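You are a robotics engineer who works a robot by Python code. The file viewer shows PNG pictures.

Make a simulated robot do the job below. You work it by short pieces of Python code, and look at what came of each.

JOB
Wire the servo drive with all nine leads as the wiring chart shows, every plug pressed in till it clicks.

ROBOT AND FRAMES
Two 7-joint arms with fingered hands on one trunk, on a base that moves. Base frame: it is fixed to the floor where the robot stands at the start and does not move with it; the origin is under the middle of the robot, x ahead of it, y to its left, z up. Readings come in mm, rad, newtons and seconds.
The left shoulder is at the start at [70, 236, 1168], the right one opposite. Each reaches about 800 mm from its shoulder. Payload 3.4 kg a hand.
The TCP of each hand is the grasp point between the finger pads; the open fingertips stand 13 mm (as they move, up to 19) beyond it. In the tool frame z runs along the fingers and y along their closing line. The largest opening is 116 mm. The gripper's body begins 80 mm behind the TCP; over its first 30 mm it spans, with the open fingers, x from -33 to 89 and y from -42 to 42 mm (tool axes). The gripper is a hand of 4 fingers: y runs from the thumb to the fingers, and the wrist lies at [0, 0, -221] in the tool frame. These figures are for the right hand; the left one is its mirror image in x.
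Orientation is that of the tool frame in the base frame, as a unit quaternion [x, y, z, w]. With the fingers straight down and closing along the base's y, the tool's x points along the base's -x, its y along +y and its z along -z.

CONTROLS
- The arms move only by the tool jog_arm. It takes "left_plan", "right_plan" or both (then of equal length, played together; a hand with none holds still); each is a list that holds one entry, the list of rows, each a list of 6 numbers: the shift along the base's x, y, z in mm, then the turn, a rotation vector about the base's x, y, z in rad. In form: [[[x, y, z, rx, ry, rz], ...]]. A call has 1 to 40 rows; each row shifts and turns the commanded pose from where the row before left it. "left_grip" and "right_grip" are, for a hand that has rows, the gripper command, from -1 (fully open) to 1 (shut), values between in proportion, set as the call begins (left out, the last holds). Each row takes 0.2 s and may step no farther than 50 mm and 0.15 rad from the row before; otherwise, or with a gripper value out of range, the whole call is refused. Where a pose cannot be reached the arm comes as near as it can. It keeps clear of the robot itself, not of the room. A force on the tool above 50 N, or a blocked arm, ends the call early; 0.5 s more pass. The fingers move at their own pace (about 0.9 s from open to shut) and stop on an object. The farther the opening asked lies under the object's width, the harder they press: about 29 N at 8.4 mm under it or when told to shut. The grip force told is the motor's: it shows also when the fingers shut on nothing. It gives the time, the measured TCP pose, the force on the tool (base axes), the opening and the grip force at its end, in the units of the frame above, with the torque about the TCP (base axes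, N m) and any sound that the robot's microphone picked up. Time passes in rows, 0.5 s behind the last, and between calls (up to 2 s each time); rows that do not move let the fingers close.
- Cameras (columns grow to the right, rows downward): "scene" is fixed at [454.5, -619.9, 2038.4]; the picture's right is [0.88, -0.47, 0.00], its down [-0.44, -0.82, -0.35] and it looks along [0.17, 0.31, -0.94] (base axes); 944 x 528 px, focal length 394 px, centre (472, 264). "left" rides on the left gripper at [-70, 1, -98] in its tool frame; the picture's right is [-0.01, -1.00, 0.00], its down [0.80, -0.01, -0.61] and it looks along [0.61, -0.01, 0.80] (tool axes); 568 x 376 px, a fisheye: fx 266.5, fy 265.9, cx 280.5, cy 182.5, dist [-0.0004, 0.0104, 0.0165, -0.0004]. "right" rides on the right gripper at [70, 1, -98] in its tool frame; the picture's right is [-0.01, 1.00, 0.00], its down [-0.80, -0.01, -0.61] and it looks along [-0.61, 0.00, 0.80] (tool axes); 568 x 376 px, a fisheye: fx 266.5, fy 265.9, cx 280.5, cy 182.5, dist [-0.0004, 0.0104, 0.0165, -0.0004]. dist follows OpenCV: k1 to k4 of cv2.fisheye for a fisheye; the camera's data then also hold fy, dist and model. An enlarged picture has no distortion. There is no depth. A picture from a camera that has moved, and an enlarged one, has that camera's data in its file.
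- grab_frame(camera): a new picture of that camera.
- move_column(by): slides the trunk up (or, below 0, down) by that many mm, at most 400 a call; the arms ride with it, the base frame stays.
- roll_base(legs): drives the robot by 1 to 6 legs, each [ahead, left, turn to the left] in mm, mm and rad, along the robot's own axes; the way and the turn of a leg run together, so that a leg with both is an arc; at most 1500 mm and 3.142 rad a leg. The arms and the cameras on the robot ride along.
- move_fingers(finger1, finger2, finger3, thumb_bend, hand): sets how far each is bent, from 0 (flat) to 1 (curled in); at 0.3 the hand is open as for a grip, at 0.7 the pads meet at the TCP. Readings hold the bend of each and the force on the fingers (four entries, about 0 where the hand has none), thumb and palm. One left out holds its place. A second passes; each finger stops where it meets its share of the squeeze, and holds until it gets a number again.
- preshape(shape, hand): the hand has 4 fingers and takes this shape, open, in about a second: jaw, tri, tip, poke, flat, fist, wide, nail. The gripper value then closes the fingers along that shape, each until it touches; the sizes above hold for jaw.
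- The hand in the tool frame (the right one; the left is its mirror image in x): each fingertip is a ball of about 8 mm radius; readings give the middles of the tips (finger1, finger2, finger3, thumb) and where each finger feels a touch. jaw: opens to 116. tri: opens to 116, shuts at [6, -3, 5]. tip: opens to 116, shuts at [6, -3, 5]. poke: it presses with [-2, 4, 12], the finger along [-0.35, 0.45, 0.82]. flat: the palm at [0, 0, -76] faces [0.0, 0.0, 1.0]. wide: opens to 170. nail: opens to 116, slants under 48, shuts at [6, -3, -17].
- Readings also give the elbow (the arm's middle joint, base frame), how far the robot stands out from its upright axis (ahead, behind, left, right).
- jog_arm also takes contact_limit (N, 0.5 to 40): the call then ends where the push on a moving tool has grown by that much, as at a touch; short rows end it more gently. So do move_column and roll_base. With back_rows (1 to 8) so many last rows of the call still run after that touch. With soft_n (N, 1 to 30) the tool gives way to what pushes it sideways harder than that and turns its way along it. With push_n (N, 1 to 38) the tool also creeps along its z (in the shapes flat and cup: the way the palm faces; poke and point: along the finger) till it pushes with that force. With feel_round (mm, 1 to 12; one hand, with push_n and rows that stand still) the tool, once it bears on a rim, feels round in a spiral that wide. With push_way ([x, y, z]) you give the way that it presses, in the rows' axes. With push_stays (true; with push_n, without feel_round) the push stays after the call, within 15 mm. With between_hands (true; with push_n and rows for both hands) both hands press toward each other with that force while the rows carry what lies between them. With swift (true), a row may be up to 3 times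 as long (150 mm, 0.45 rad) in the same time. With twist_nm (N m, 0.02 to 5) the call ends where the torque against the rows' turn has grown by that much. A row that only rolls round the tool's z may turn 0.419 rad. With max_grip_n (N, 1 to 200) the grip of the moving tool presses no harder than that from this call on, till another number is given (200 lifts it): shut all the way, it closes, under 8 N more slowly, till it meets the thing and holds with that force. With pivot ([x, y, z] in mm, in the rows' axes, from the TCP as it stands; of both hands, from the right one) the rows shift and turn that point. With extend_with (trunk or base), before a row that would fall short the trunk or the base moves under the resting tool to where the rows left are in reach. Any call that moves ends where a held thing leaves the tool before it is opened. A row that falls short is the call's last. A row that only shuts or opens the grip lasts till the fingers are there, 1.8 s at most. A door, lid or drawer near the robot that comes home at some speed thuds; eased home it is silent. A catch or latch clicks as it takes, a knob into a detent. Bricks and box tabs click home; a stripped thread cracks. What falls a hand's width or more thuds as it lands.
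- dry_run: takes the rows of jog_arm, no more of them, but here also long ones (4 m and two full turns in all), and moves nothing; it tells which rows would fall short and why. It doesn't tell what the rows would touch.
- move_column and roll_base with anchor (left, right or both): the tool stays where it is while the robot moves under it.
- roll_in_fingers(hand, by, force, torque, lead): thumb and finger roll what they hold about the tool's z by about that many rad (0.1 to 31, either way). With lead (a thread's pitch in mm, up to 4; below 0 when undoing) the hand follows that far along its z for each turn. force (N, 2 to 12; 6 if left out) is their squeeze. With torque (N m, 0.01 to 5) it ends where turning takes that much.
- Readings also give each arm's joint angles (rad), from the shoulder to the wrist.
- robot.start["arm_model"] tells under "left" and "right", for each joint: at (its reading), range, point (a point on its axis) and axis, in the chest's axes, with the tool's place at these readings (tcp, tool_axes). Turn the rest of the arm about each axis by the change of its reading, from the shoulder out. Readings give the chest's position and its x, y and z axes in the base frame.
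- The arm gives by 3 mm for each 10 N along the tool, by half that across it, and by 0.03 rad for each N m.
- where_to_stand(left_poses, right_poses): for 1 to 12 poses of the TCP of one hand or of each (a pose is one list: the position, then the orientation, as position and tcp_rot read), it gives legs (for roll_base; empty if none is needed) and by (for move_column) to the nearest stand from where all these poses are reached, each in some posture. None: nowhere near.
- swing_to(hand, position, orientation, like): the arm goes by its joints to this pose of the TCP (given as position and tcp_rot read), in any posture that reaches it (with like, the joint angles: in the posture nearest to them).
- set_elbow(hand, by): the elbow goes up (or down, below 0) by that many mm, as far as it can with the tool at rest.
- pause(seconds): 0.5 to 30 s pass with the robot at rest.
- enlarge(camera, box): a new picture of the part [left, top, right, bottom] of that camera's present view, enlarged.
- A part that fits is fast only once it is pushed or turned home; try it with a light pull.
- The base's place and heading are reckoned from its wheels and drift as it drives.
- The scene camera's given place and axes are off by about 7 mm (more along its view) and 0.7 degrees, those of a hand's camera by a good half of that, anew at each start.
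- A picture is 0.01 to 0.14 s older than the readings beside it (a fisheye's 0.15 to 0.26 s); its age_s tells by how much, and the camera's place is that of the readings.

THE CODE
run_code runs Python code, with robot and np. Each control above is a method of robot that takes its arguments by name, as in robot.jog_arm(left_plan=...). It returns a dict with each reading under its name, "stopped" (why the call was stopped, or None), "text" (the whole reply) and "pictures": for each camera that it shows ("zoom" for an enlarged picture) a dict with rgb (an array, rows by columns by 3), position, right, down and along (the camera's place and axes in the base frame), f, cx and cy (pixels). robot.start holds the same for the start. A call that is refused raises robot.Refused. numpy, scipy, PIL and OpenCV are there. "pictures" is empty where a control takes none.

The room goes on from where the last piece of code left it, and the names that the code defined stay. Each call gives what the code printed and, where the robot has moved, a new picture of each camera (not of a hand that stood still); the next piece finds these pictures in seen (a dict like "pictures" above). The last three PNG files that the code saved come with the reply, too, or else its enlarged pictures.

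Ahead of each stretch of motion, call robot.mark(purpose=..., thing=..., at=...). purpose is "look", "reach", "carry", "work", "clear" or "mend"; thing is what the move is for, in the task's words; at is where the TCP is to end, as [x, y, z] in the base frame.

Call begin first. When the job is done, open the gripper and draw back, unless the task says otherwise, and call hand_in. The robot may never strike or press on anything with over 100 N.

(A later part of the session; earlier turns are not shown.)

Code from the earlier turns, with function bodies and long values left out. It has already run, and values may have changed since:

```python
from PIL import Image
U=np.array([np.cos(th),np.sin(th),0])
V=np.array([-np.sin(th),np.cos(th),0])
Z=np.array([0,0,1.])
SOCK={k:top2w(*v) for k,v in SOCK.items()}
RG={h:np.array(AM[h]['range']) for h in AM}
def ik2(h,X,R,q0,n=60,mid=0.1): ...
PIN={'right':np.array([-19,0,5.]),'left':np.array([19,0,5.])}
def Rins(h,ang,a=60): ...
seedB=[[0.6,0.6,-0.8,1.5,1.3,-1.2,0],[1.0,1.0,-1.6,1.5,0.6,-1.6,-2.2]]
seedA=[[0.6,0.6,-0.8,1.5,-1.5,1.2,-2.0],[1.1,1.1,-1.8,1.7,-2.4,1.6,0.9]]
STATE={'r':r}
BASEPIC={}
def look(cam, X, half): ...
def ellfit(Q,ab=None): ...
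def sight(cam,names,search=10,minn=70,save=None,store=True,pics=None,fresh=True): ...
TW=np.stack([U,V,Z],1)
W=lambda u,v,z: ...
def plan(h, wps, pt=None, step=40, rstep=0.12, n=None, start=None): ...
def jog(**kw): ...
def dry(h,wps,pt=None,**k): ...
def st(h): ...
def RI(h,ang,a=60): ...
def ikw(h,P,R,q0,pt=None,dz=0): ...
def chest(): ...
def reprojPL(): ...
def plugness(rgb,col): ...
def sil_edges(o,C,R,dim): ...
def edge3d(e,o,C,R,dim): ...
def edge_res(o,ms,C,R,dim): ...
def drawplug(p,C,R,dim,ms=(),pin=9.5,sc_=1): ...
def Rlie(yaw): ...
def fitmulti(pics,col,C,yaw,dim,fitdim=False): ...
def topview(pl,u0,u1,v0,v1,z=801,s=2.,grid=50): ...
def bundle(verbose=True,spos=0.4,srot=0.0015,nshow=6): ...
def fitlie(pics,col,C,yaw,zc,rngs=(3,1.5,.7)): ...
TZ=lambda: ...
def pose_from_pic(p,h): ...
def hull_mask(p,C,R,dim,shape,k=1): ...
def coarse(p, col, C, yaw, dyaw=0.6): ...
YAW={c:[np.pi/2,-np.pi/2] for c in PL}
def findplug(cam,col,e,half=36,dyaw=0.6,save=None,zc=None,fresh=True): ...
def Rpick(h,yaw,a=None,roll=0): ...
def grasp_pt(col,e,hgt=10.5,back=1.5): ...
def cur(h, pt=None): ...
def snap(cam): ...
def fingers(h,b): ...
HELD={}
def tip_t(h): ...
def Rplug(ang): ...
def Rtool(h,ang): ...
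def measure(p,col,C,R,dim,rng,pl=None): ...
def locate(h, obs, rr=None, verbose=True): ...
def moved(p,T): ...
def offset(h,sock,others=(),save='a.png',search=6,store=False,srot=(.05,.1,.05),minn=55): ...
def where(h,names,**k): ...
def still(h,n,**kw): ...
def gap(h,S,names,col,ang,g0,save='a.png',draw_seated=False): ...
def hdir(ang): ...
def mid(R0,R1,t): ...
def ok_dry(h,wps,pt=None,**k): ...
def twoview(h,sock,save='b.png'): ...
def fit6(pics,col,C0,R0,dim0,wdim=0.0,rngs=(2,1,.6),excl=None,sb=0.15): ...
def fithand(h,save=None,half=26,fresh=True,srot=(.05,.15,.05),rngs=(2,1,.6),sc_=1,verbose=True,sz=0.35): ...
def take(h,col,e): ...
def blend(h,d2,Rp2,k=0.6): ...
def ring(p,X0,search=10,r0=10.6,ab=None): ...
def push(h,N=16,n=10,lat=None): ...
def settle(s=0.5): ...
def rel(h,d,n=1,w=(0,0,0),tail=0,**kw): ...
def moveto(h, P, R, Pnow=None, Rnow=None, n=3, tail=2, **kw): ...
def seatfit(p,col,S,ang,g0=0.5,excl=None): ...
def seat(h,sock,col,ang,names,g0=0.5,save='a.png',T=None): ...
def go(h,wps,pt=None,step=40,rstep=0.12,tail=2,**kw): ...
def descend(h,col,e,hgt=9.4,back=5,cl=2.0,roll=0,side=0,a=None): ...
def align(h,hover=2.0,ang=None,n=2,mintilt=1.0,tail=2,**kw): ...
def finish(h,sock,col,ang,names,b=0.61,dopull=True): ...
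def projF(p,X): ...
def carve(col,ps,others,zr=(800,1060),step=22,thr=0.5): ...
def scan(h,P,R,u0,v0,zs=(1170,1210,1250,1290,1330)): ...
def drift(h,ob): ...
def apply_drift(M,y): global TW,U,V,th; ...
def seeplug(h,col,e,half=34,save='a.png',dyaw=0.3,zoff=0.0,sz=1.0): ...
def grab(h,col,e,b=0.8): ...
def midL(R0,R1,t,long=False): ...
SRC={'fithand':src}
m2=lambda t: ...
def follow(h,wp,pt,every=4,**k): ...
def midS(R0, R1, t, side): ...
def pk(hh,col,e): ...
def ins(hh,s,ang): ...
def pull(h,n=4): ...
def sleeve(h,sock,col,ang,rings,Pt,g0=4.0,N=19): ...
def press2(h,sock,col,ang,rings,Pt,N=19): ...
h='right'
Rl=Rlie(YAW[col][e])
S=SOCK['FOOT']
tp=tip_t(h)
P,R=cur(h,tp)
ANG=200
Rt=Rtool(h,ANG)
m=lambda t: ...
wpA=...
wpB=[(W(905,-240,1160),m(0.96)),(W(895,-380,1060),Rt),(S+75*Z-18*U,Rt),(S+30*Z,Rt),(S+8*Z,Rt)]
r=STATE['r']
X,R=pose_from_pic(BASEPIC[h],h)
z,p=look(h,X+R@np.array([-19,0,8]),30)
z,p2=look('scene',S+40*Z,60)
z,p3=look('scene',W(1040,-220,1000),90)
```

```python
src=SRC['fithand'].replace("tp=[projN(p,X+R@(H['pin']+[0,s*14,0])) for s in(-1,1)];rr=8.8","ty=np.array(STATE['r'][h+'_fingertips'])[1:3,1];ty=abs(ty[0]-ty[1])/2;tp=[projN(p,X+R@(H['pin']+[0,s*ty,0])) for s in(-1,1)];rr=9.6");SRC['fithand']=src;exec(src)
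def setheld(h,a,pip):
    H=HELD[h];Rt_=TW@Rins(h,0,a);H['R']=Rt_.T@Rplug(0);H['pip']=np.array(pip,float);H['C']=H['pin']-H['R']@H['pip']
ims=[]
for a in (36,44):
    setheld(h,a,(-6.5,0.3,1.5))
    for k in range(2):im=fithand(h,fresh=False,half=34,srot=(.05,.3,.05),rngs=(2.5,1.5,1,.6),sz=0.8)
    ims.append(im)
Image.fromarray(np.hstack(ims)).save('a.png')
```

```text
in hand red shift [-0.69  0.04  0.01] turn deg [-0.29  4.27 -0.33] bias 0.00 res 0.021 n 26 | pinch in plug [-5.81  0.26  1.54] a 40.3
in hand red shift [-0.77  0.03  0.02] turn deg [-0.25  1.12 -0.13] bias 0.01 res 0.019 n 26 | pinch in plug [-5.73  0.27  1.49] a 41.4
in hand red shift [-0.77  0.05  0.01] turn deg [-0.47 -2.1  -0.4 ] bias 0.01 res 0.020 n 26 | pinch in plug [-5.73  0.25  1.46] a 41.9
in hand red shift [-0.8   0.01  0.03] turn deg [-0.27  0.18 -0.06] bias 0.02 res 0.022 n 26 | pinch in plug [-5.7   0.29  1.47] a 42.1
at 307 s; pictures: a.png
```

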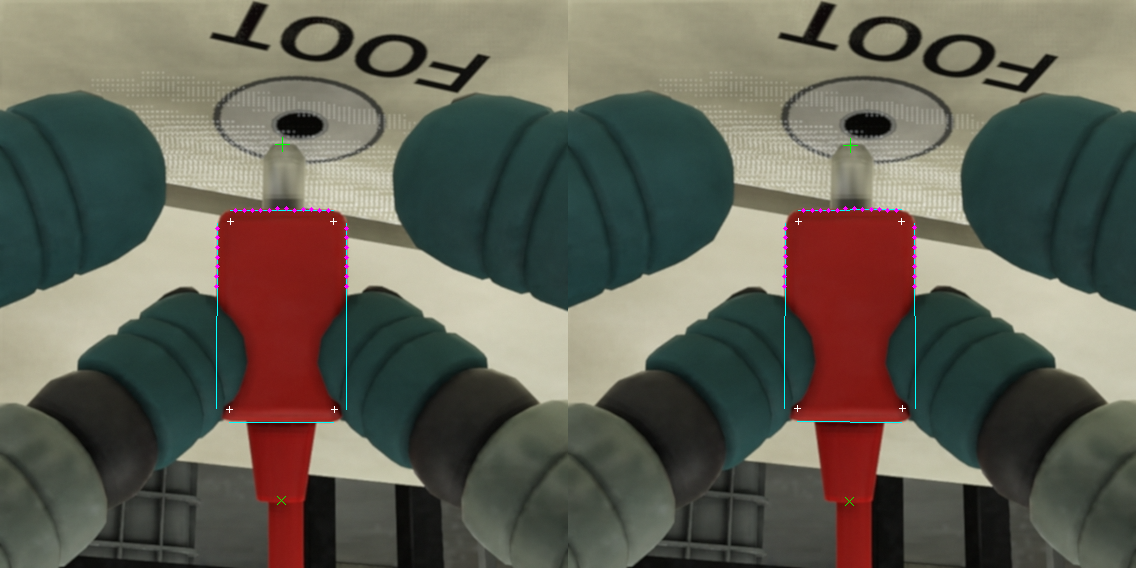

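```python
HELD[h]['pip']=HELD[h]['R'].T@(HELD[h]['pin']-HELD[h]['C'])
d=offset(h,'FOOT',['SENSOR'],minn=45,srot=(.05,.03,.05))
r=rel(h,-d+2.0*Z,2,tail=3)
d=offset(h,'FOOT',['SENSOR'],minn=45,srot=(.05,.06,.05))
```

```text
right FOOT d(uv) [-1.75  1.1 ] r 10.15 11.17 n 72 sd 0.03
right SENSOR d(uv) [-1.93  0.92] r 10.11 11.12 n 85 sd 0.03
locate: pose off by [ 2.09 -0.93 -0.2 ] [-0.02  0.65 -1.49] sd [0.16 0.09 0.14] ring r [np.float64(10.618), np.float64(10.582)] res [0.03, 0.03]
in hand red shift [0.   0.   0.01] turn deg [-0.13  0.04  0.01] bias 0.02 res 0.017 n 26 | pinch in plug [-5.7   0.29  1.46] a 42.1
OFFSET tip-FOOT uv [-7.86 -5.29  9.13] tilt deg [-16.87  -6.57] plug z dir -160.0
right FOOT d(uv) [-3.26 -0.26] r 9.93 10.92 n 58 sd 0.03
right SENSOR d(uv) [-2.14 -0.36] r 9.89 10.88 n 88 sd 0.02
locate: pose off by [ 1.   -0.51  1.57] [-0.    0.4  -0.38] sd [0.17 0.11 0.19] ring r [np.float64(10.621), np.float64(10.587)] res [0.05, 0.01]
in hand red shift [0.03 0.08 0.01] turn deg [ 0.26  0.2  -0.25] bias 0.01 res 0.022 n 26 | pinch in plug [-5.73  0.22  1.46] a 42.3
OFFSET tip-FOOT uv [0.65 1.21 2.92] tilt deg [-16.75  -6.36] plug z dir -160.2
at 309 s; pictures: scene, right, a.png
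```

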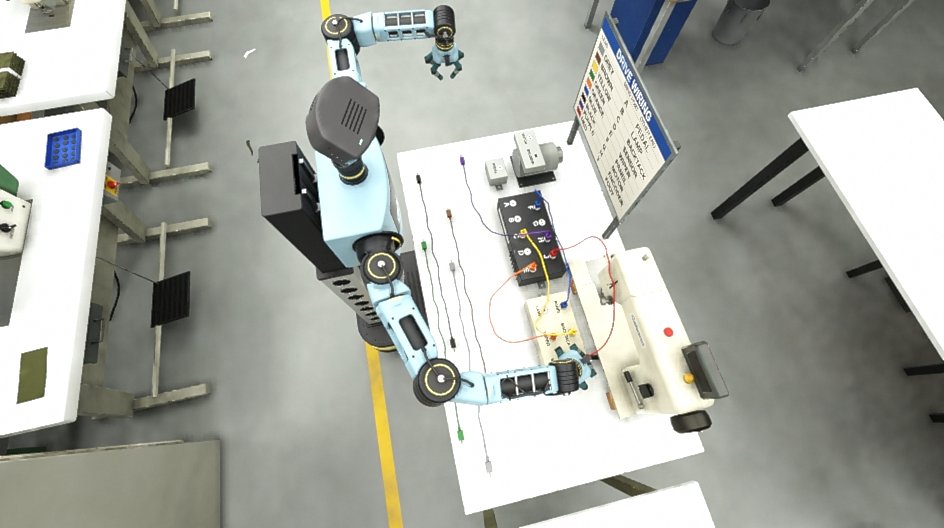

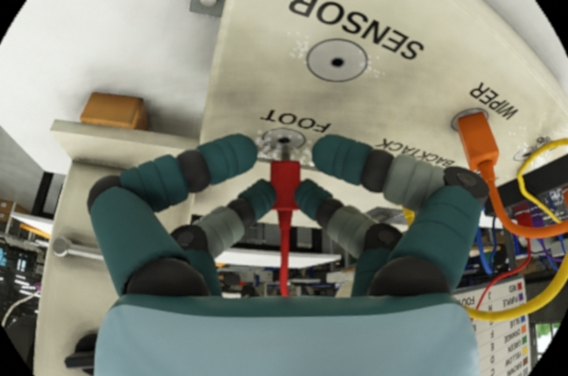

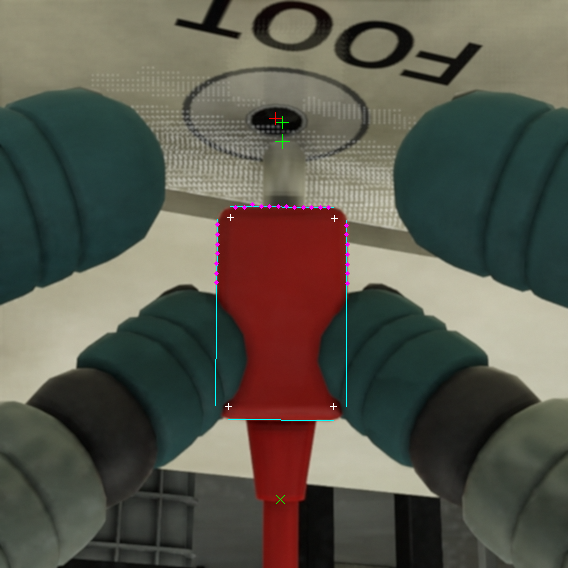

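```python
robot.mark(purpose='work',thing='press the red plug into FOOT',at=list(S+19*Z))
a1=TW@np.array([-1.4,-1.5,0]);a2=TW@np.array([-7.3,-2.8,0])
z6=[0,0,0,0,0,0]
rows=[list(np.r_[a1,0,0,0]),z6,z6,z6,z6]+[list(np.r_[a2/4,0,0,0])]*4+[z6]*3
r=jog(right_plan=rows,push_n=2.5,push_way=[0,0,-1]);st(h);print(r['right_finger forces'],r['right_fingertips'])
setheld(h,57,HELD[h]['pip'])
d=offset(h,'FOOT',['SENSOR'],minn=45,srot=(.05,.2,.05))
```

```text
t 311.1 right pinch uv [ 949.78 -417.79  882.11] z [ 0.47  0.15 -0.87] y [-0.34  0.94 -0.02] F [1.05 0.8  2.16] q [ 1.41  1.43 -1.71  1.37  1.86 -0.81 -2.11] elbow [ 538.17 -410.63 1155.7 ] chest 1170.8
[0.0, 7.6, 7.3, 0.1, 0.0, 0.0] [[19.0, 18.0, -19.1], [-18.9, 10.1, 1.9], [-18.5, -10.2, 2.6], [19.2, -18.8, -17.6]]
right FOOT d(uv) [-1.49  0.87] r 10.09 11.10 n 66 sd 0.03
right SENSOR d(uv) [-1.44  0.91] r 10.12 11.13 n 89 sd 0.02
locate: pose off by [ 1.51 -0.85 -0.09] [-0.01 -0.42  0.04] sd [0.19 0.1  0.18] ring r [np.float64(10.58), np.float64(10.599)] res [0.04, 0.01]
in hand red shift [-1.09 -0.05 -0.03] turn deg [-1.81 -2.58 -0.52] bias -0.04 res 0.032 n 29 | pinch in plug [-4.61  0.35  1.45] a 54.4
OFFSET tip-FOOT uv [-1.9  -0.67 -1.06] tilt deg [-5.48 -2.66] plug z dir -158.8
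at 311 s; pictures: scene, right, a.png
```

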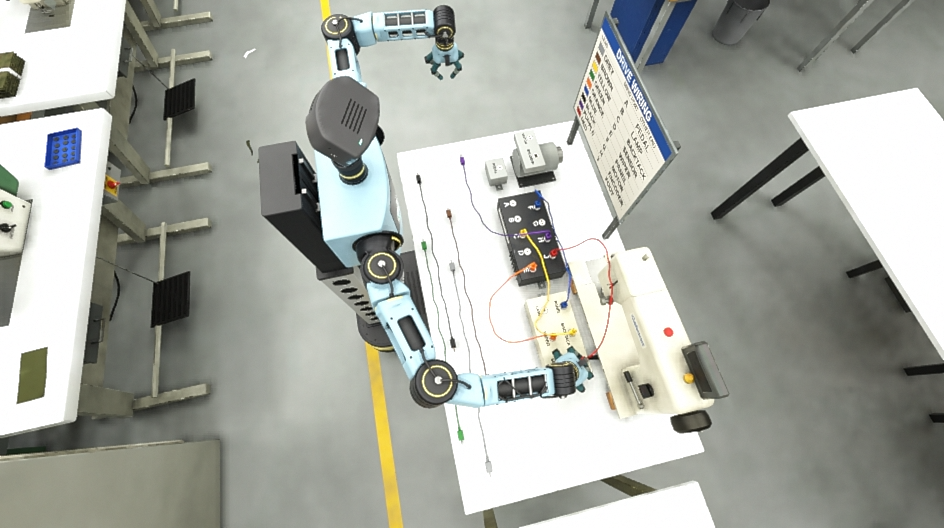

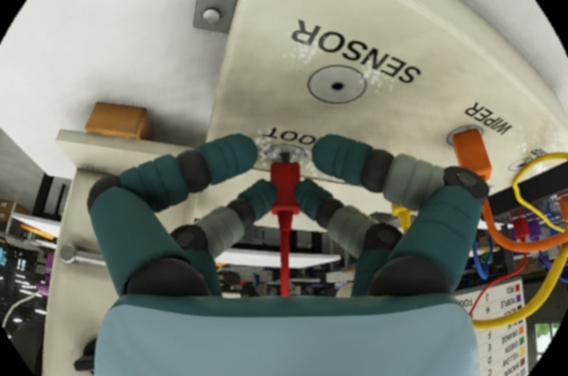

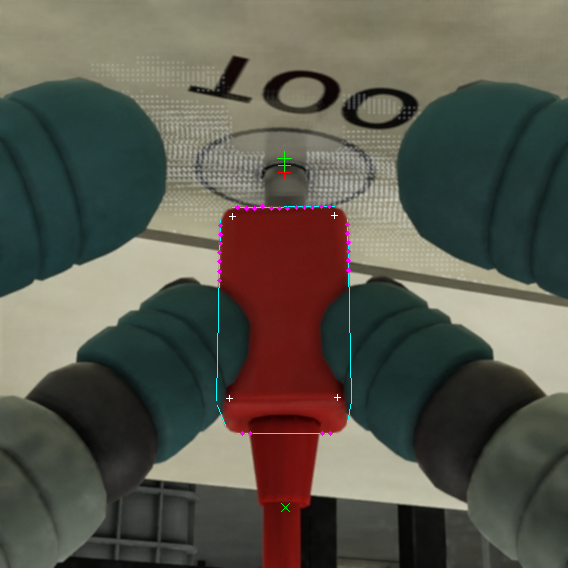

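```python
ok=push(h,18,9,TW@np.array([-0.5,0,0]));print(ok)
r=STATE['r'];print(r['right_fingertips'],r.get('right_touch'))
if ok: Pt,T,g=finish(h,'FOOT','red',ANG,['SENSOR'])
else: Pt,T,g=seat(h,'FOOT','red',ANG,['SENSOR'],g0=3.0)
```

```text
!! None ['heard: snap']
t 313.5 right pinch uv [ 947.77 -417.62  867.91] z [ 0.47  0.15 -0.87] y [-0.34  0.94 -0.02] F [ 0.14 -0.37  7.68] q [ 1.37  1.41 -1.71  1.34  1.88 -0.77 -2.14] elbow [ 542.33 -407.3  1151.8 ] chest 1172.1
[3.3, 12.5, 8.3, 0.0, 9.6, 0.0] [[-18.5, 10.8, 1.0], [-19.0, -11.1, 2.1]] F end [ 1.79 -2.   15.  ]
True
[[19.0, 16.7, -18.8], [-18.5, 10.8, 1.0], [-19.0, -11.1, 2.1], [19.3, -19.2, -19.0]] [[23.2, 15.5, -9.5], [-17.1, 9.5, 5.2], [-18.0, -8.9, 1.7], [22.8, -16.2, -10.3]]
pull: from 15.0 N, rose 0.4 mean [0.87, -0.65, 1.22] [0.5, 7.6, 6.5, 0.0, 3.8, 0.1]
t 315.6 None ff [0.1, 0.0, 0.0, 0.1, 0.0, 0.0] tips [[-18.6, 21.4, 0.9], [-18.9, -22.5, 1.2]] touch None grip 0.6 F [ 0.18 -0.13  0.25]
right SENSOR d(uv) [0.52 0.24] r 10.22 11.25 n 90 sd 0.02
locate: pose off by [ 0.3   0.29 -0.73] [-0.   -0.02 -0.01] sd [0.22 0.12 0.2 ] ring r [np.float64(10.593)] res [0.0]
pinch rel socket [-1.08 -0.47  9.74]
red seat gap 0.37 lateral [0.01 0.  ] tilt [-2.14 -0.94] dir -158 bias 0.05 res 0.023 n 77
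at 316 s; pictures: scene, right, a.png
```

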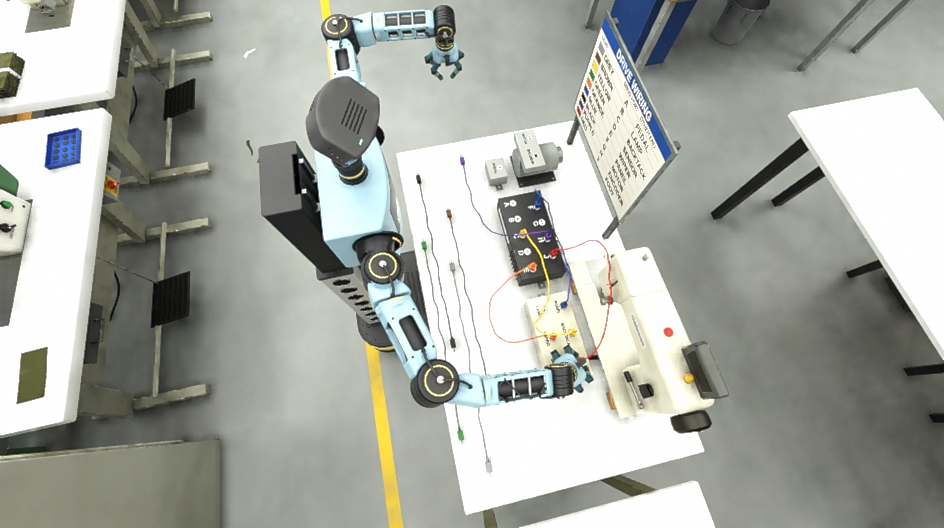

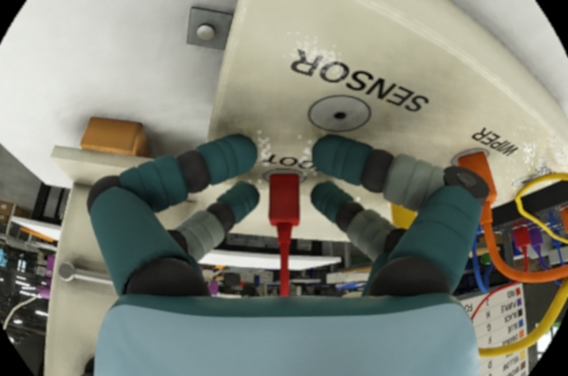

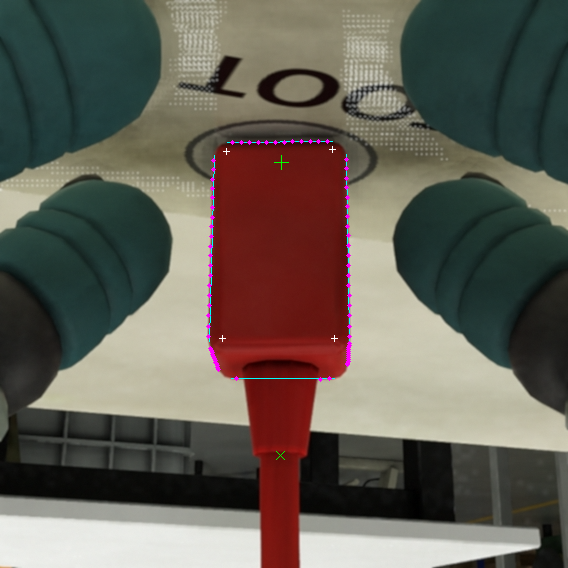

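```python
print(seedA,seedB)
def sol(hh,P_,R_,z):
    st_=[401,91,z];X=P_-R_@PIN[hh]-np.array(st_);out={}
    base=[1.0,0.7,-1.3,1.5]
    for q5 in(1.6,-1.6):
      for q6 in(1,-1):
        for q7 in(-2,0,2):
            q,ok,Pj=ik2(hh,X,R_,np.array(base+[q5,q6,q7]),40)
            if ok and Pj[3][2]+z>930 and (abs(Pj[3][1])>200 or Pj[3][0]>240):
                mg=min((q-RG[hh][:,0]).min(),(RG[hh][:,1]-q).min());k=(q[5]>0,round(q[6]/3))
                if k not in out or mg>out[k][0]:out[k]=(mg,q)
    return ' | '.join('m%.2f q4 %.1f q5 %.1f q6 %.1f q7 %.1f'%(m_,q[3],q[4],q[5],q[6]) for m_,q in out.values())
for c_,e_ in[('black',1),('black',0),('brown',0),('brown',1),('green',0),('green',1),('grey',0),('grey',1)]:
    for z_ in(1170,1290):print('right',c_,'LR'[e_],z_,sol('right',*pk('right',c_,e_),z_))
for s_,a_ in[('G',270),('LAMP',180),('LAMP',240),('SENSOR',200),('SENSOR',260),('D',180),('D',250),('B',180),('A',180),('A',260),('PEDAL',225),('PEDAL',180)]:
    print('right',s_,a_,sol('right',*ins('right',s_,a_),1250))
for v_ in(-275,-150,-100,-50,0):
    for z_ in(1170,1250):print('left blackR at',v_,z_,sol('left',np.array([600,v_+5,808.]),TW.T@Rpick('left',np.radians(-90)),z_))
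for c_,e_ in[('black',0),('purple',0),('brown',0),('grey',0),('green',0)]:
    for z_ in(1170,1290):print('left',c_,'LR'[e_],z_,sol('left',*pk('left',c_,e_),z_))
```

```text
[[0.6, 0.6, -0.8, 1.5, -1.5, 1.2, -2.0], [1.1, 1.1, -1.8, 1.7, -2.4, 1.6, 0.9]] [[0.6, 0.6, -0.8, 1.5, 1.3, -1.2, 0], [1.0, 1.0, -1.6, 1.5, 0.6, -1.6, -2.2]]
right black R 1170 m0.15 q4 2.4 q5 1.9 q6 1.6 q7 0.0 | m0.03 q4 2.4 q5 1.0 q6 -2.0 q7 -1.2 | m0.03 q4 2.4 q5 -2.1 q6 2.0 q7 2.0
right black R 1290 m0.34 q4 1.9 q5 2.0 q6 1.5 q7 0.3 | m0.12 q4 1.9 q5 -2.3 q6 1.9 q7 1.8 | m0.13 q4 1.9 q5 -0.8 q6 -1.9 q7 -2.6
right black L 1170 m0.12 q4 1.9 q5 -0.4 q6 -0.6 q7 -2.6 | m0.05 q4 1.9 q5 2.8 q6 0.6 q7 0.3
right black L 1290 m0.19 q4 1.5 q5 -0.8 q6 -0.4 q7 -2.7 | m0.36 q4 1.5 q5 2.5 q6 0.3 q7 0.1 | m0.53 q4 1.5 q5 0.6 q6 -0.3 q7 1.3 | m0.45 q4 1.5 q5 -2.4 q6 0.4 q7 -2.1
right brown L 1170 m0.16 q4 2.1 q5 -1.1 q6 -0.3 q7 -2.5 | m0.24 q4 2.1 q5 2.2 q6 0.2 q7 0.5 | m0.41 q4 2.1 q5 1.1 q6 -0.6 q7 1.0 | m0.40 q4 2.1 q5 -2.0 q6 0.4 q7 -2.0
right brown L 1290 m0.22 q4 1.7 q5 -1.6 q6 0.4 q7 -2.8 | m0.83 q4 1.7 q5 1.5 q6 -0.5 q7 0.3 | m0.57 q4 1.7 q5 0.3 q6 0.1 q7 2.0 | m0.44 q4 1.7 q5 -2.1 q6 -0.1 q7 -1.8
right brown R 1170 m0.17 q4 2.1 q5 0.4 q6 -1.8 q7 -2.1 | m0.09 q4 2.1 q5 -2.8 q6 1.8 q7 1.0
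right brown R 1290 m0.41 q4 1.7 q5 2.2 q6 1.2 q7 0.0 | m0.34 q4 1.7 q5 0.3 q6 -1.7 q7 -2.0
right green L 1170 m0.08 q4 2.4 q5 -2.0 q6 0.2 q7 -2.3 | m0.08 q4 2.4 q5 1.2 q6 -0.3 q7 0.7
right green L 1290 m0.55 q4 2.0 q5 1.7 q6 -0.4 q7 -0.1 | m0.55 q4 2.0 q5 -0.1 q6 0.1 q7 2.0 | m0.46 q4 2.0 q5 -2.2 q6 -0.2 q7 -2.1
right green R 1170 m0.35 q4 2.2 q5 0.3 q6 -1.4 q7 -1.8
right green R 1290 m0.46 q4 1.7 q5 2.4 q6 0.9 q7 -0.0 | m0.63 q4 1.7 q5 0.1 q6 -1.4 q7 -1.8 | m0.05 q4 1.7 q5 -0.8 q6 -0.8 q7 3.0
right grey L 1170 m0.19 q4 2.2 q5 -0.7 q6 0.5 q7 2.8 | m0.28 q4 2.2 q5 2.2 q6 -0.5 q7 -0.2
right grey L 1290 m0.71 q4 1.8 q5 -0.3 q6 0.5 q7 2.3 | m0.71 q4 1.8 q5 2.0 q6 -0.8 q7 -0.3
right grey R 1170 m0.74 q4 1.8 q5 0.4 q6 -1.1 q7 -2.1 | m0.07 q4 1.8 q5 -2.8 q6 1.1 q7 1.0
right grey R 1290 m0.50 q4 1.3 q5 2.4 q6 0.7 q7 -0.4 | m0.93 q4 1.3 q5 0.2 q6 -1.1 q7 -2.1 | m0.35 q4 1.3 q5 -0.9 q6 -0.3 q7 2.1
right G 270 m0.87 q4 1.0 q5 -1.1 q6 1.0 q7 0.3 | m0.24 q4 1.0 q5 1.6 q6 -1.2 q7 -2.8
right LAMP 180 m0.48 q4 2.0 q5 0.5 q6 -1.1 q7 -1.3 | m0.33 q4 2.0 q5 -2.5 q6 0.8 q7 2.5
right LAMP 240 m1.00 q4 1.5 q5 -1.3 q6 1.0 q7 0.4 | m0.33 q4 1.5 q5 1.6 q6 -1.1 q7 -2.7
right SENSOR 200 m0.73 q4 1.4 q5 1.8 q6 -0.7 q7 -2.3 | m1.06 q4 1.4 q5 -1.1 q6 0.5 q7 0.8 | m0.11 q4 1.4 q5 -2.1 q6 -0.5 q7 2.5
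right SENSOR 260 
right D 180 m0.44 q4 2.1 q5 -0.0 q6 -1.4 q7 -1.0 | m0.18 q4 2.1 q5 -2.6 q6 1.0 q7 -2.8
right D 250 m0.75 q4 1.7 q5 1.6 q6 -0.8 q7 -2.3 | m0.78 q4 1.7 q5 -1.6 q6 0.9 q7 0.9
right B 180 m0.58 q4 1.8 q5 0.4 q6 -1.4 q7 -0.0 | m0.26 q4 1.9 q5 -2.3 q6 1.0 q7 -2.6
right A 180 m0.56 q4 1.7 q5 0.5 q6 -1.4 q7 0.0 | m0.33 q4 1.7 q5 -2.2 q6 1.1 q7 -2.7
right A 260 m0.92 q4 1.5 q5 1.4 q6 -0.8 q7 -2.1 | m0.92 q4 1.5 q5 -1.7 q6 0.9 q7 1.1
right PEDAL 225 m0.35 q4 1.3 q5 0.7 q6 -0.9 q7 -0.9 | m0.35 q4 1.3 q5 -2.5 q6 0.9 q7 2.3
right PEDAL 180 
left blackR at -275 1170 
left blackR at -275 1250 
left blackR at -150 1170 m0.11 q4 1.9 q5 -0.4 q6 -0.6 q7 -2.6 | m0.04 q4 1.9 q5 2.8 q6 0.6 q7 0.3
left blackR at -150 1250 m0.17 q4 1.6 q5 -0.6 q6 -0.5 q7 -2.7 | m0.20 q4 1.6 q5 2.7 q6 0.4 q7 0.1 | m0.54 q4 1.6 q5 0.6 q6 -0.5 q7 1.3 | m0.33 q4 1.6 q5 -2.5 q6 0.5 q7 -2.0
left blackR at -100 1170 m0.16 q4 2.0 q5 -0.5 q6 -0.7 q7 -2.6 | m0.13 q4 2.0 q5 2.7 q6 0.6 q7 0.3
left blackR at -100 1250 m0.13 q4 1.8 q5 -0.7 q6 -0.5 q7 -2.7 | m0.29 q4 1.8 q5 2.6 q6 0.4 q7 0.1 | m0.72 q4 1.8 q5 0.6 q6 -0.4 q7 1.3 | m0.39 q4 1.8 q5 -2.5 q6 0.5 q7 -2.1
left blackR at -50 1170 m0.08 q4 2.1 q5 -0.6 q6 -0.7 q7 -2.6 | m0.21 q4 2.1 q5 2.6 q6 0.6 q7 0.2 | m0.36 q4 2.1 q5 0.6 q6 -0.6 q7 1.4
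left blackR at -50 1250 m0.10 q4 1.9 q5 -0.8 q6 -0.6 q7 -2.7 | m0.31 q4 1.9 q5 2.5 q6 0.4 q7 0.0 | m0.63 q4 1.9 q5 0.7 q6 -0.4 q7 1.2 | m0.48 q4 1.9 q5 -2.4 q6 0.5 q7 -2.1
left blackR at 0 1170 m0.18 q4 2.3 q5 2.5 q6 0.5 q7 0.1 | m0.26 q4 2.3 q5 0.7 q6 -0.5 q7 1.3 | m0.26 q4 2.3 q5 -2.4 q6 0.6 q7 -2.0
left blackR at 0 1250 m0.09 q4 2.0 q5 -1.0 q6 -0.5 q7 -2.7 | m0.32 q4 2.0 q5 2.4 q6 0.3 q7 0.0 | m0.53 q4 2.0 q5 0.8 q6 -0.3 q7 1.1 | m0.53 q4 2.0 q5 -2.3 q6 0.4 q7 -2.1
left black L 1170 m0.15 q4 2.1 q5 1.6 q6 -1.8 q7 -1.0 | m0.14 q4 2.1 q5 -1.5 q6 1.8 q7 2.2
left black L 1290 m0.10 q4 1.7 q5 1.2 q6 -1.9 q7 -1.2 | m0.14 q4 1.7 q5 -1.9 q6 1.9 q7 2.0
left purple L 1170 m0.13 q4 1.8 q5 1.3 q6 -1.9 q7 -1.6 | m0.17 q4 1.8 q5 -1.8 q6 1.8 q7 1.5
left purple L 1290 m0.13 q4 1.4 q5 0.9 q6 -1.9 q7 -1.8 | m0.20 q4 1.4 q5 -2.1 q6 1.8 q7 1.4
left brown L 1170 m0.03 q4 1.4 q5 1.7 q6 -2.0 q7 -1.3 | m0.04 q4 1.4 q5 -1.4 q6 2.0 q7 1.8
left brown L 1290 
left grey L 1170 
left grey L 1290 
left green L 1170 
left green L 1290
at 316 s; pictures: none, as the robot has not moved
```

```python
robot.mark(purpose='clear',thing='red plug',at=list(SOCK['FOOT']+125*Z))
r=robot.move_column(by=110);STATE['r']=r;print(r['stopped'],r['chest position']);st('right');st('left')
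h='left';col,e='purple',0
findplug('scene',col,e,half=45,save='b.png')
G=grasp_pt(col,e,9,7);Rg=Rpick(h,YAW[col][e]);P,R=cur(h)
wp=[(W(770,470,990),mid(R,Rg,0.55)),(G+75*Z+10*V,mid(R,Rg,0.95)),(G+26*Z,Rg)]
ok_dry(h,wp+[(G,Rg)]);follow(h,wp+[(G,Rg)],PIN[h])
```

```text
None [412.0, -19.5, 1278.2]
t 317.4 right pinch uv [ 948.81 -417.27  977.52] z [ 0.47  0.15 -0.87] y [-0.33  0.94 -0.02] F [ 0.85 -0.08  0.1 ] q [ 1.39  1.42 -1.72  1.35  1.88 -0.78 -2.13] elbow [ 541.51 -409.19 1260.  ] chest 1278.2
t 317.4 left pinch uv [ 767.1   612.17 1082.08] z [-0.    0.2  -0.98] y [-1.    0.04  0.01] F [-1.4  -0.18 -0.9 ] q [ 1.16  1.72 -1.12  1.85 -1.7   1.62  0.1 ] elbow [ 461.25  602.94 1297.5 ] chest 1278.2
purple L scene uv [770.52 371.17 806.85] yaw 87.4 score 0.88 res 0.13 n 79
12 rows: every row is in reach
0 [ 768.  616. 1085.] [ 0.48  1.81 -0.55  1.91 -1.62  1.49  0.19] True [ 467.  598. 1335.]
4 [ 770.  492. 1013.] [-0.75  2.28  0.29  2.21 -1.82  1.37  1.1 ] True [ 614.  531. 1395.]
6 [771. 430. 965.] [-1.12  2.54  0.56  2.09 -1.82  1.52  1.42] False [ 690.  472. 1357.]
7 [771. 402. 937.] [-1.12  2.54  0.62  2.01 -1.8   1.59  1.54] False [ 690.  471. 1359.]
8 [770. 382. 907.] [-1.12  2.54  0.64  1.93 -1.78  1.63  1.64] False [ 690.  471. 1359.]
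9 [770. 372. 872.] [-1.12  2.54  0.62  1.87 -1.78  1.61  1.71] False [ 690.  471. 1359.]
10 [770. 369. 842.] [-1.12  2.54  0.6   1.83 -1.79  1.58  1.75] False [ 690.  471. 1358.]
11 [770. 369. 827.] [-1.12  2.54  0.59  1.82 -1.8   1.56  1.77] False [ 690.  472. 1358.]
at 317 s; pictures: scene, right, left, b.png
```

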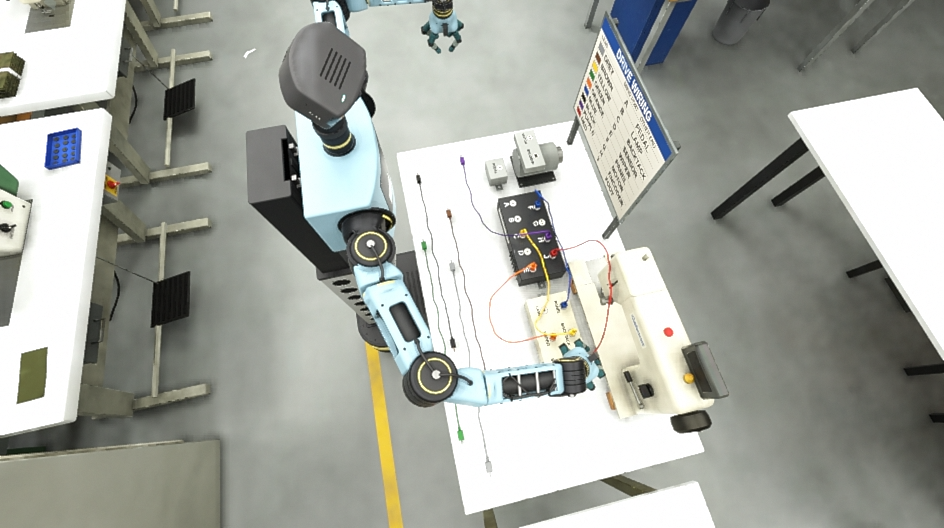

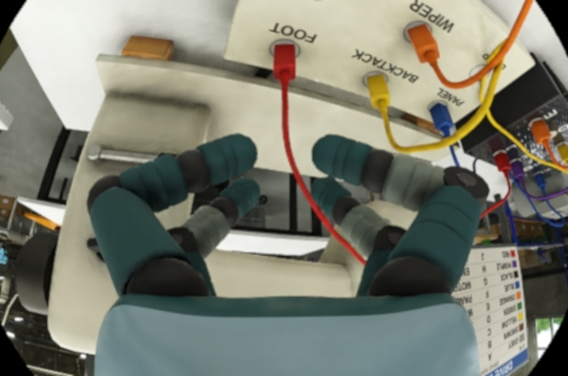

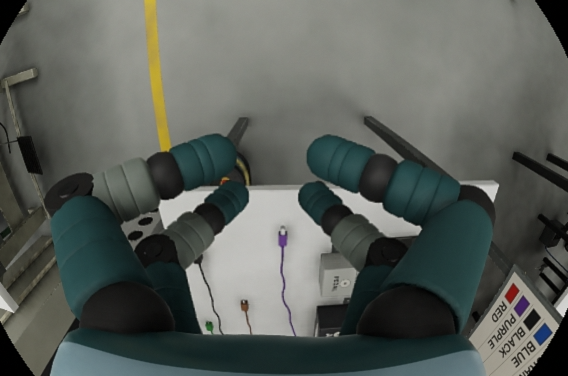

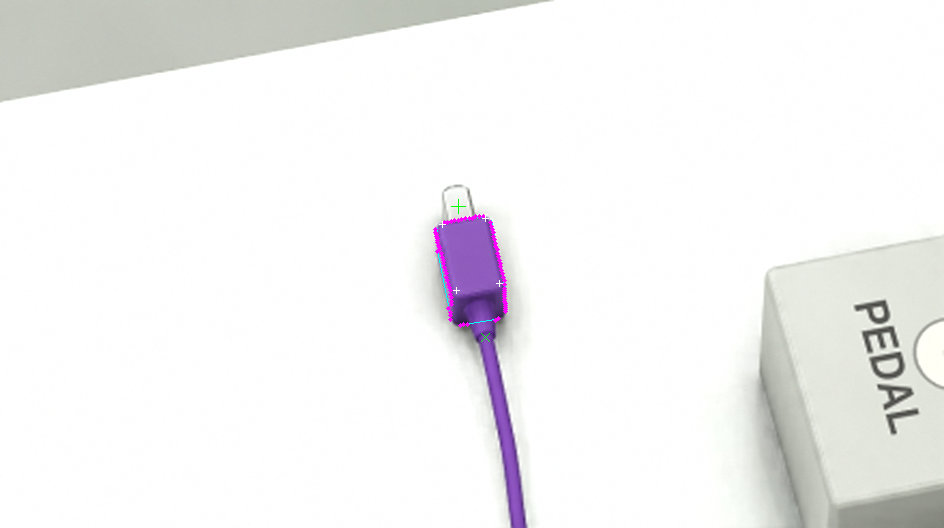

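```python
robot.mark(purpose='reach',thing='purple lead, left plug',at=list(G))
r=go(h,wp,tail=3);st(h)
q,p=seeplug(h,col,e,half=40)
```

```text
t 321.0 left pinch uv [769.02 364.83 831.54] z [ 0.04  0.87 -0.5 ] y [-1.    0.05  0.  ] F [ 0.2   0.   -0.43] q [ 1.17  0.36 -2.15  1.54 -2.18  1.93  1.44] elbow [ 707.55  400.89 1164.9 ] chest 1280.7
purple L left uv [768.69 373.74 806.85] yaw 88.6 score 0.90 res 0.09 n 77
  fit [768.7  373.53 807.3 ] yaw 88.6 bias 0.04 res 0.043 n 77 pinch in plug frame [-9.02 -1.53 24.87]
at 321 s; pictures: scene, left, a.png
```

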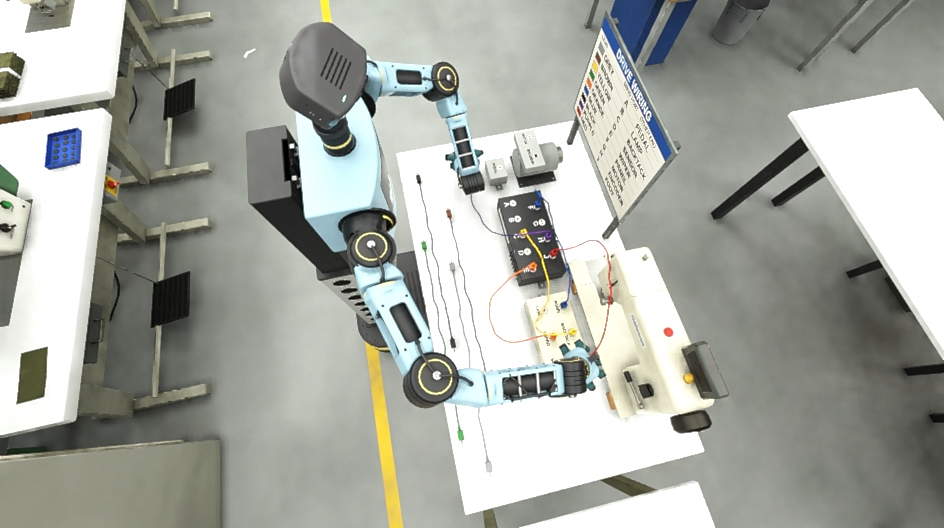

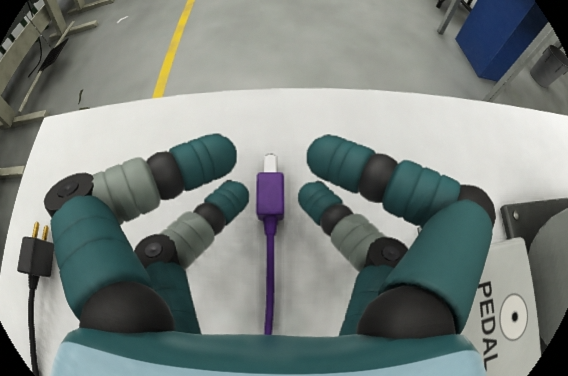

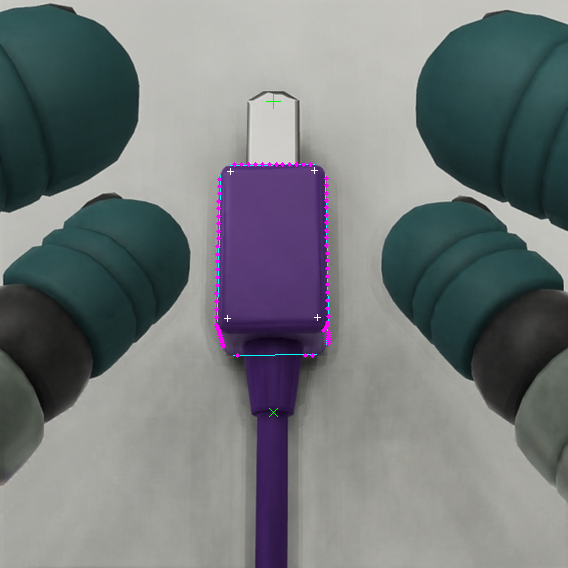

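```python
descend(h,col,e,hgt=9.3,back=6.0)
q,p=seeplug(h,col,e,half=34)
```

```text
t 322.6 left pinch uv [767.88 367.8  810.33] z [ 0.03  0.87 -0.5 ] y [-1.    0.03 -0.  ] F [-0.67 -0.19  0.1 ] q [ 1.12  0.33 -2.16  1.44 -2.19  1.88  1.44] elbow [ 701.6   391.99 1153.8 ] chest 1280.7
[0.0, 0.1, 0.0, 0.0, 0.2, 0.0] None
purple L left uv [769.81 370.68 806.85] yaw 88.5 score 0.91 res 0.11 n 77
  fit [769.79 371.54 805.1 ] yaw 88.5 bias -0.03 res 0.062 n 77 pinch in plug frame [-5.03 -0.64  3.78]
at 323 s; pictures: scene, left, a.png
```

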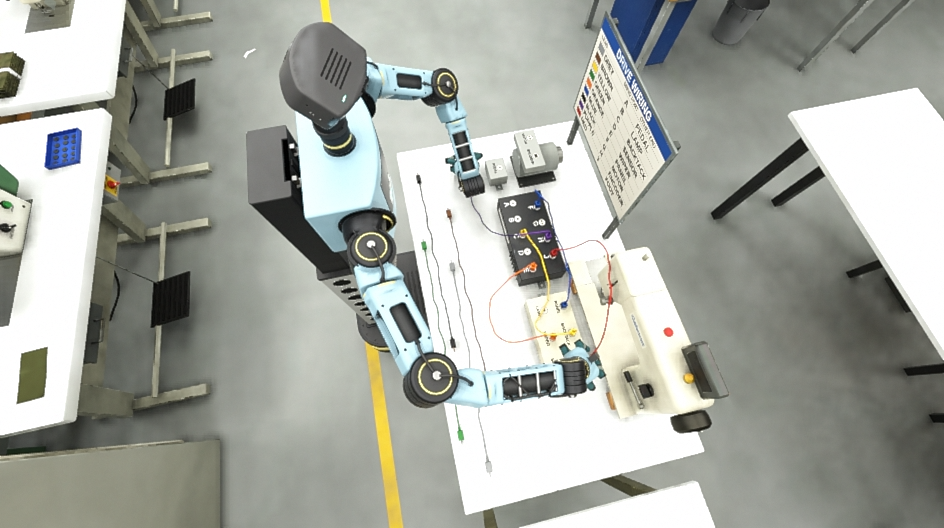

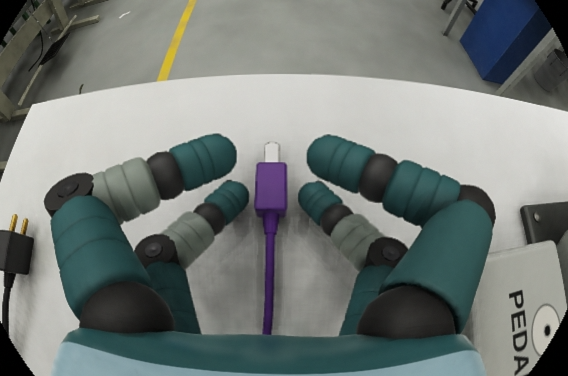

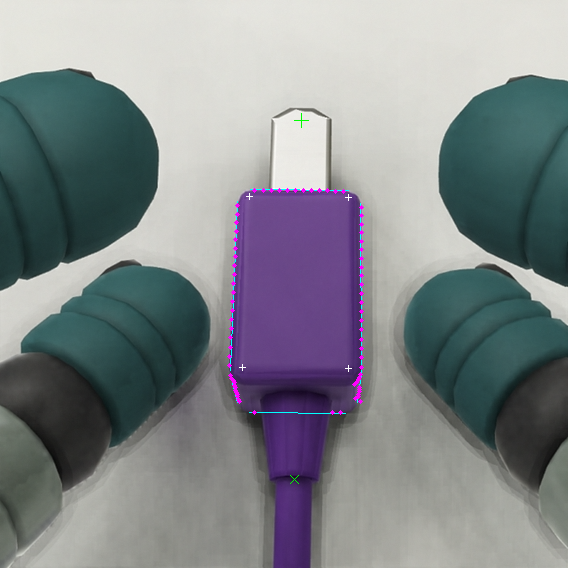

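```python
Rl=Rlie(YAW[col][e]);r=rel(h,Rl@np.array([0,0.5,-1.0]),1,tail=1);print(r['left_finger forces'])
grab(h,col,e)
S=SOCK['ENCODER'];ANG=90;Rt=Rtool(h,ANG);tp=tip_t(h);P,R=cur(h,tp);R00=R.copy();m=lambda t:mid(R00,Rt,t)
wp=[(P+40*Z+3*V,m(0.05)),(W(810,385,960),m(0.4)),(W(900,330,1040),m(0.8)),(S+85*Z+12*V-8*U,Rt),(S+30*Z,Rt),(S+8*Z,Rt)]
ok_dry(h,wp+[(S-14*Z,Rt)],tp,step=35)
```

```text
[0.0, 0.0, 0.0, 0.0, 0.0, 0.0]
t 323.9 None ff [0.1, 8.9, 8.8, 0.1, 0.0, 0.1] tips [[19.3, 13.6, 2.7], [18.5, -14.5, 2.1]] touch [None, [18.0, 7.3, 2.5], [19.0, -9.1, 2.9], None] grip 8.8 F [ 0.1   0.05 -0.08]
purple L left uv [769.4  370.6  806.85] yaw 88.6 score 0.90 res 0.14 n 78
  fit [769.41 369.95 808.34] yaw 88.6 bias -0.00 res 0.044 n 78 pinch in plug frame [-3.33  0.92  0.3 ]
in hand purple shift [ 0.01  0.01 -0.13] turn deg [ 0.37 -0.44  0.07] bias 0.03 res 0.012 n 38 | pinch in plug [-5.79  0.48  1.41] a 59.6
19 rows: every row is in reach
at 324 s; pictures: scene, b.png
```

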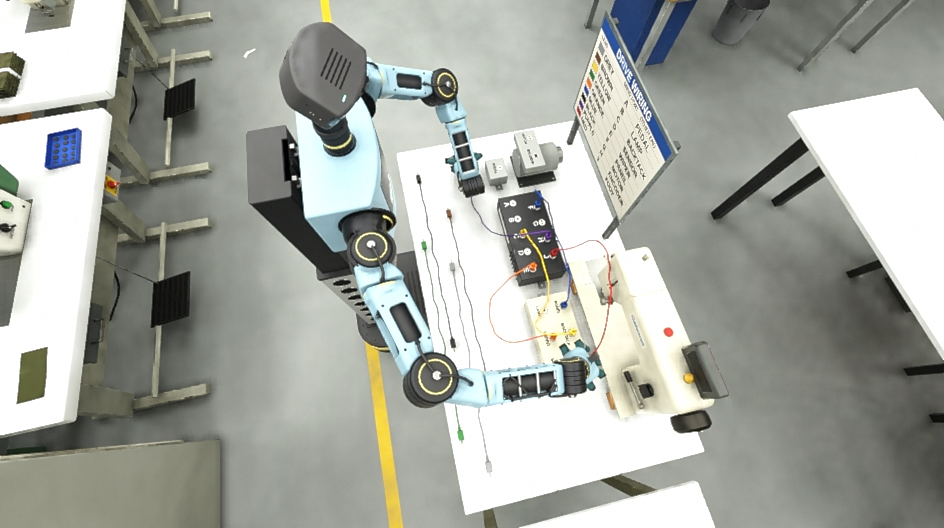

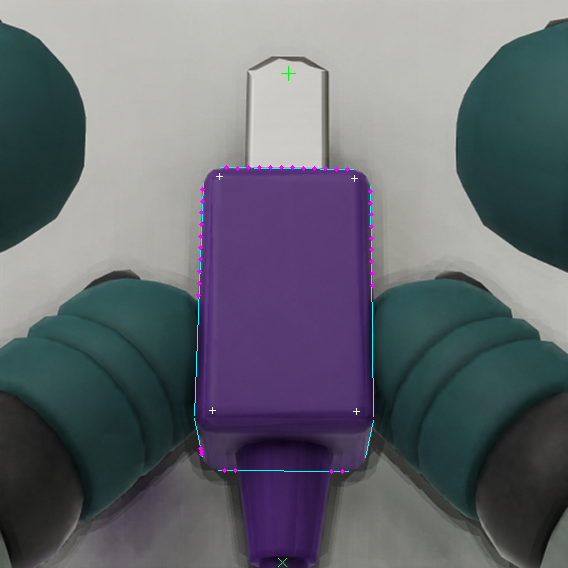

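```python
robot.mark(purpose='carry',thing='purple plug to ENCODER',at=list(S+35*Z))
r=go(h,wp,tp,step=35,tail=3);st(h)
d=offset(h,'ENCODER',['MOTOR'],minn=45)
d2,Rp2=twoview(h,'ENCODER')
z,p2=look('scene',W(880,130,880),240);Image.fromarray(p2['rgb']).save('c.png')
```

```text
t 328.4 left pinch uv [995.12 253.06 965.84] z [ 0.01 -0.51 -0.86] y [-1.   -0.01 -0.  ] F [ 0.45  0.28 -0.61] q [ 1.29  0.6  -1.49  0.95 -1.19  1.22  0.21] elbow [ 705.22  459.78 1220.4 ] chest 1283.2
left ENCODER d(uv) [-1.63 -1.58] r 10.18 11.19 n 76 sd 0.02
left MOTOR d(uv) [-1.81 -1.08] r 10.25 11.27 n 85 sd 0.02
locate: pose off by [ 1.66  0.57 -0.76] [-2.23 -0.07 -1.69] sd [0.09 0.12 0.13] ring r [np.float64(10.581), np.float64(10.627)] res [0.04, 0.04]
in hand purple shift [-0.01 -0.17 -0.01] turn deg [-0.24 -5.63 -0.15] bias 0.01 res 0.031 n 38 | pinch in plug [-5.78  0.65  1.41] a 53.9
OFFSET tip-ENCODER uv [0.63 2.7  6.48] tilt deg [-0.08  5.44] plug z dir 90.1
  bias [ 0.07 -0.14]
two views: tip-sock [0.32 1.41 6.05] tilt [-0.6   4.75] res 0.039 [41, 41]
at 329 s; pictures: scene, left, a.png, b.png, c.png
```

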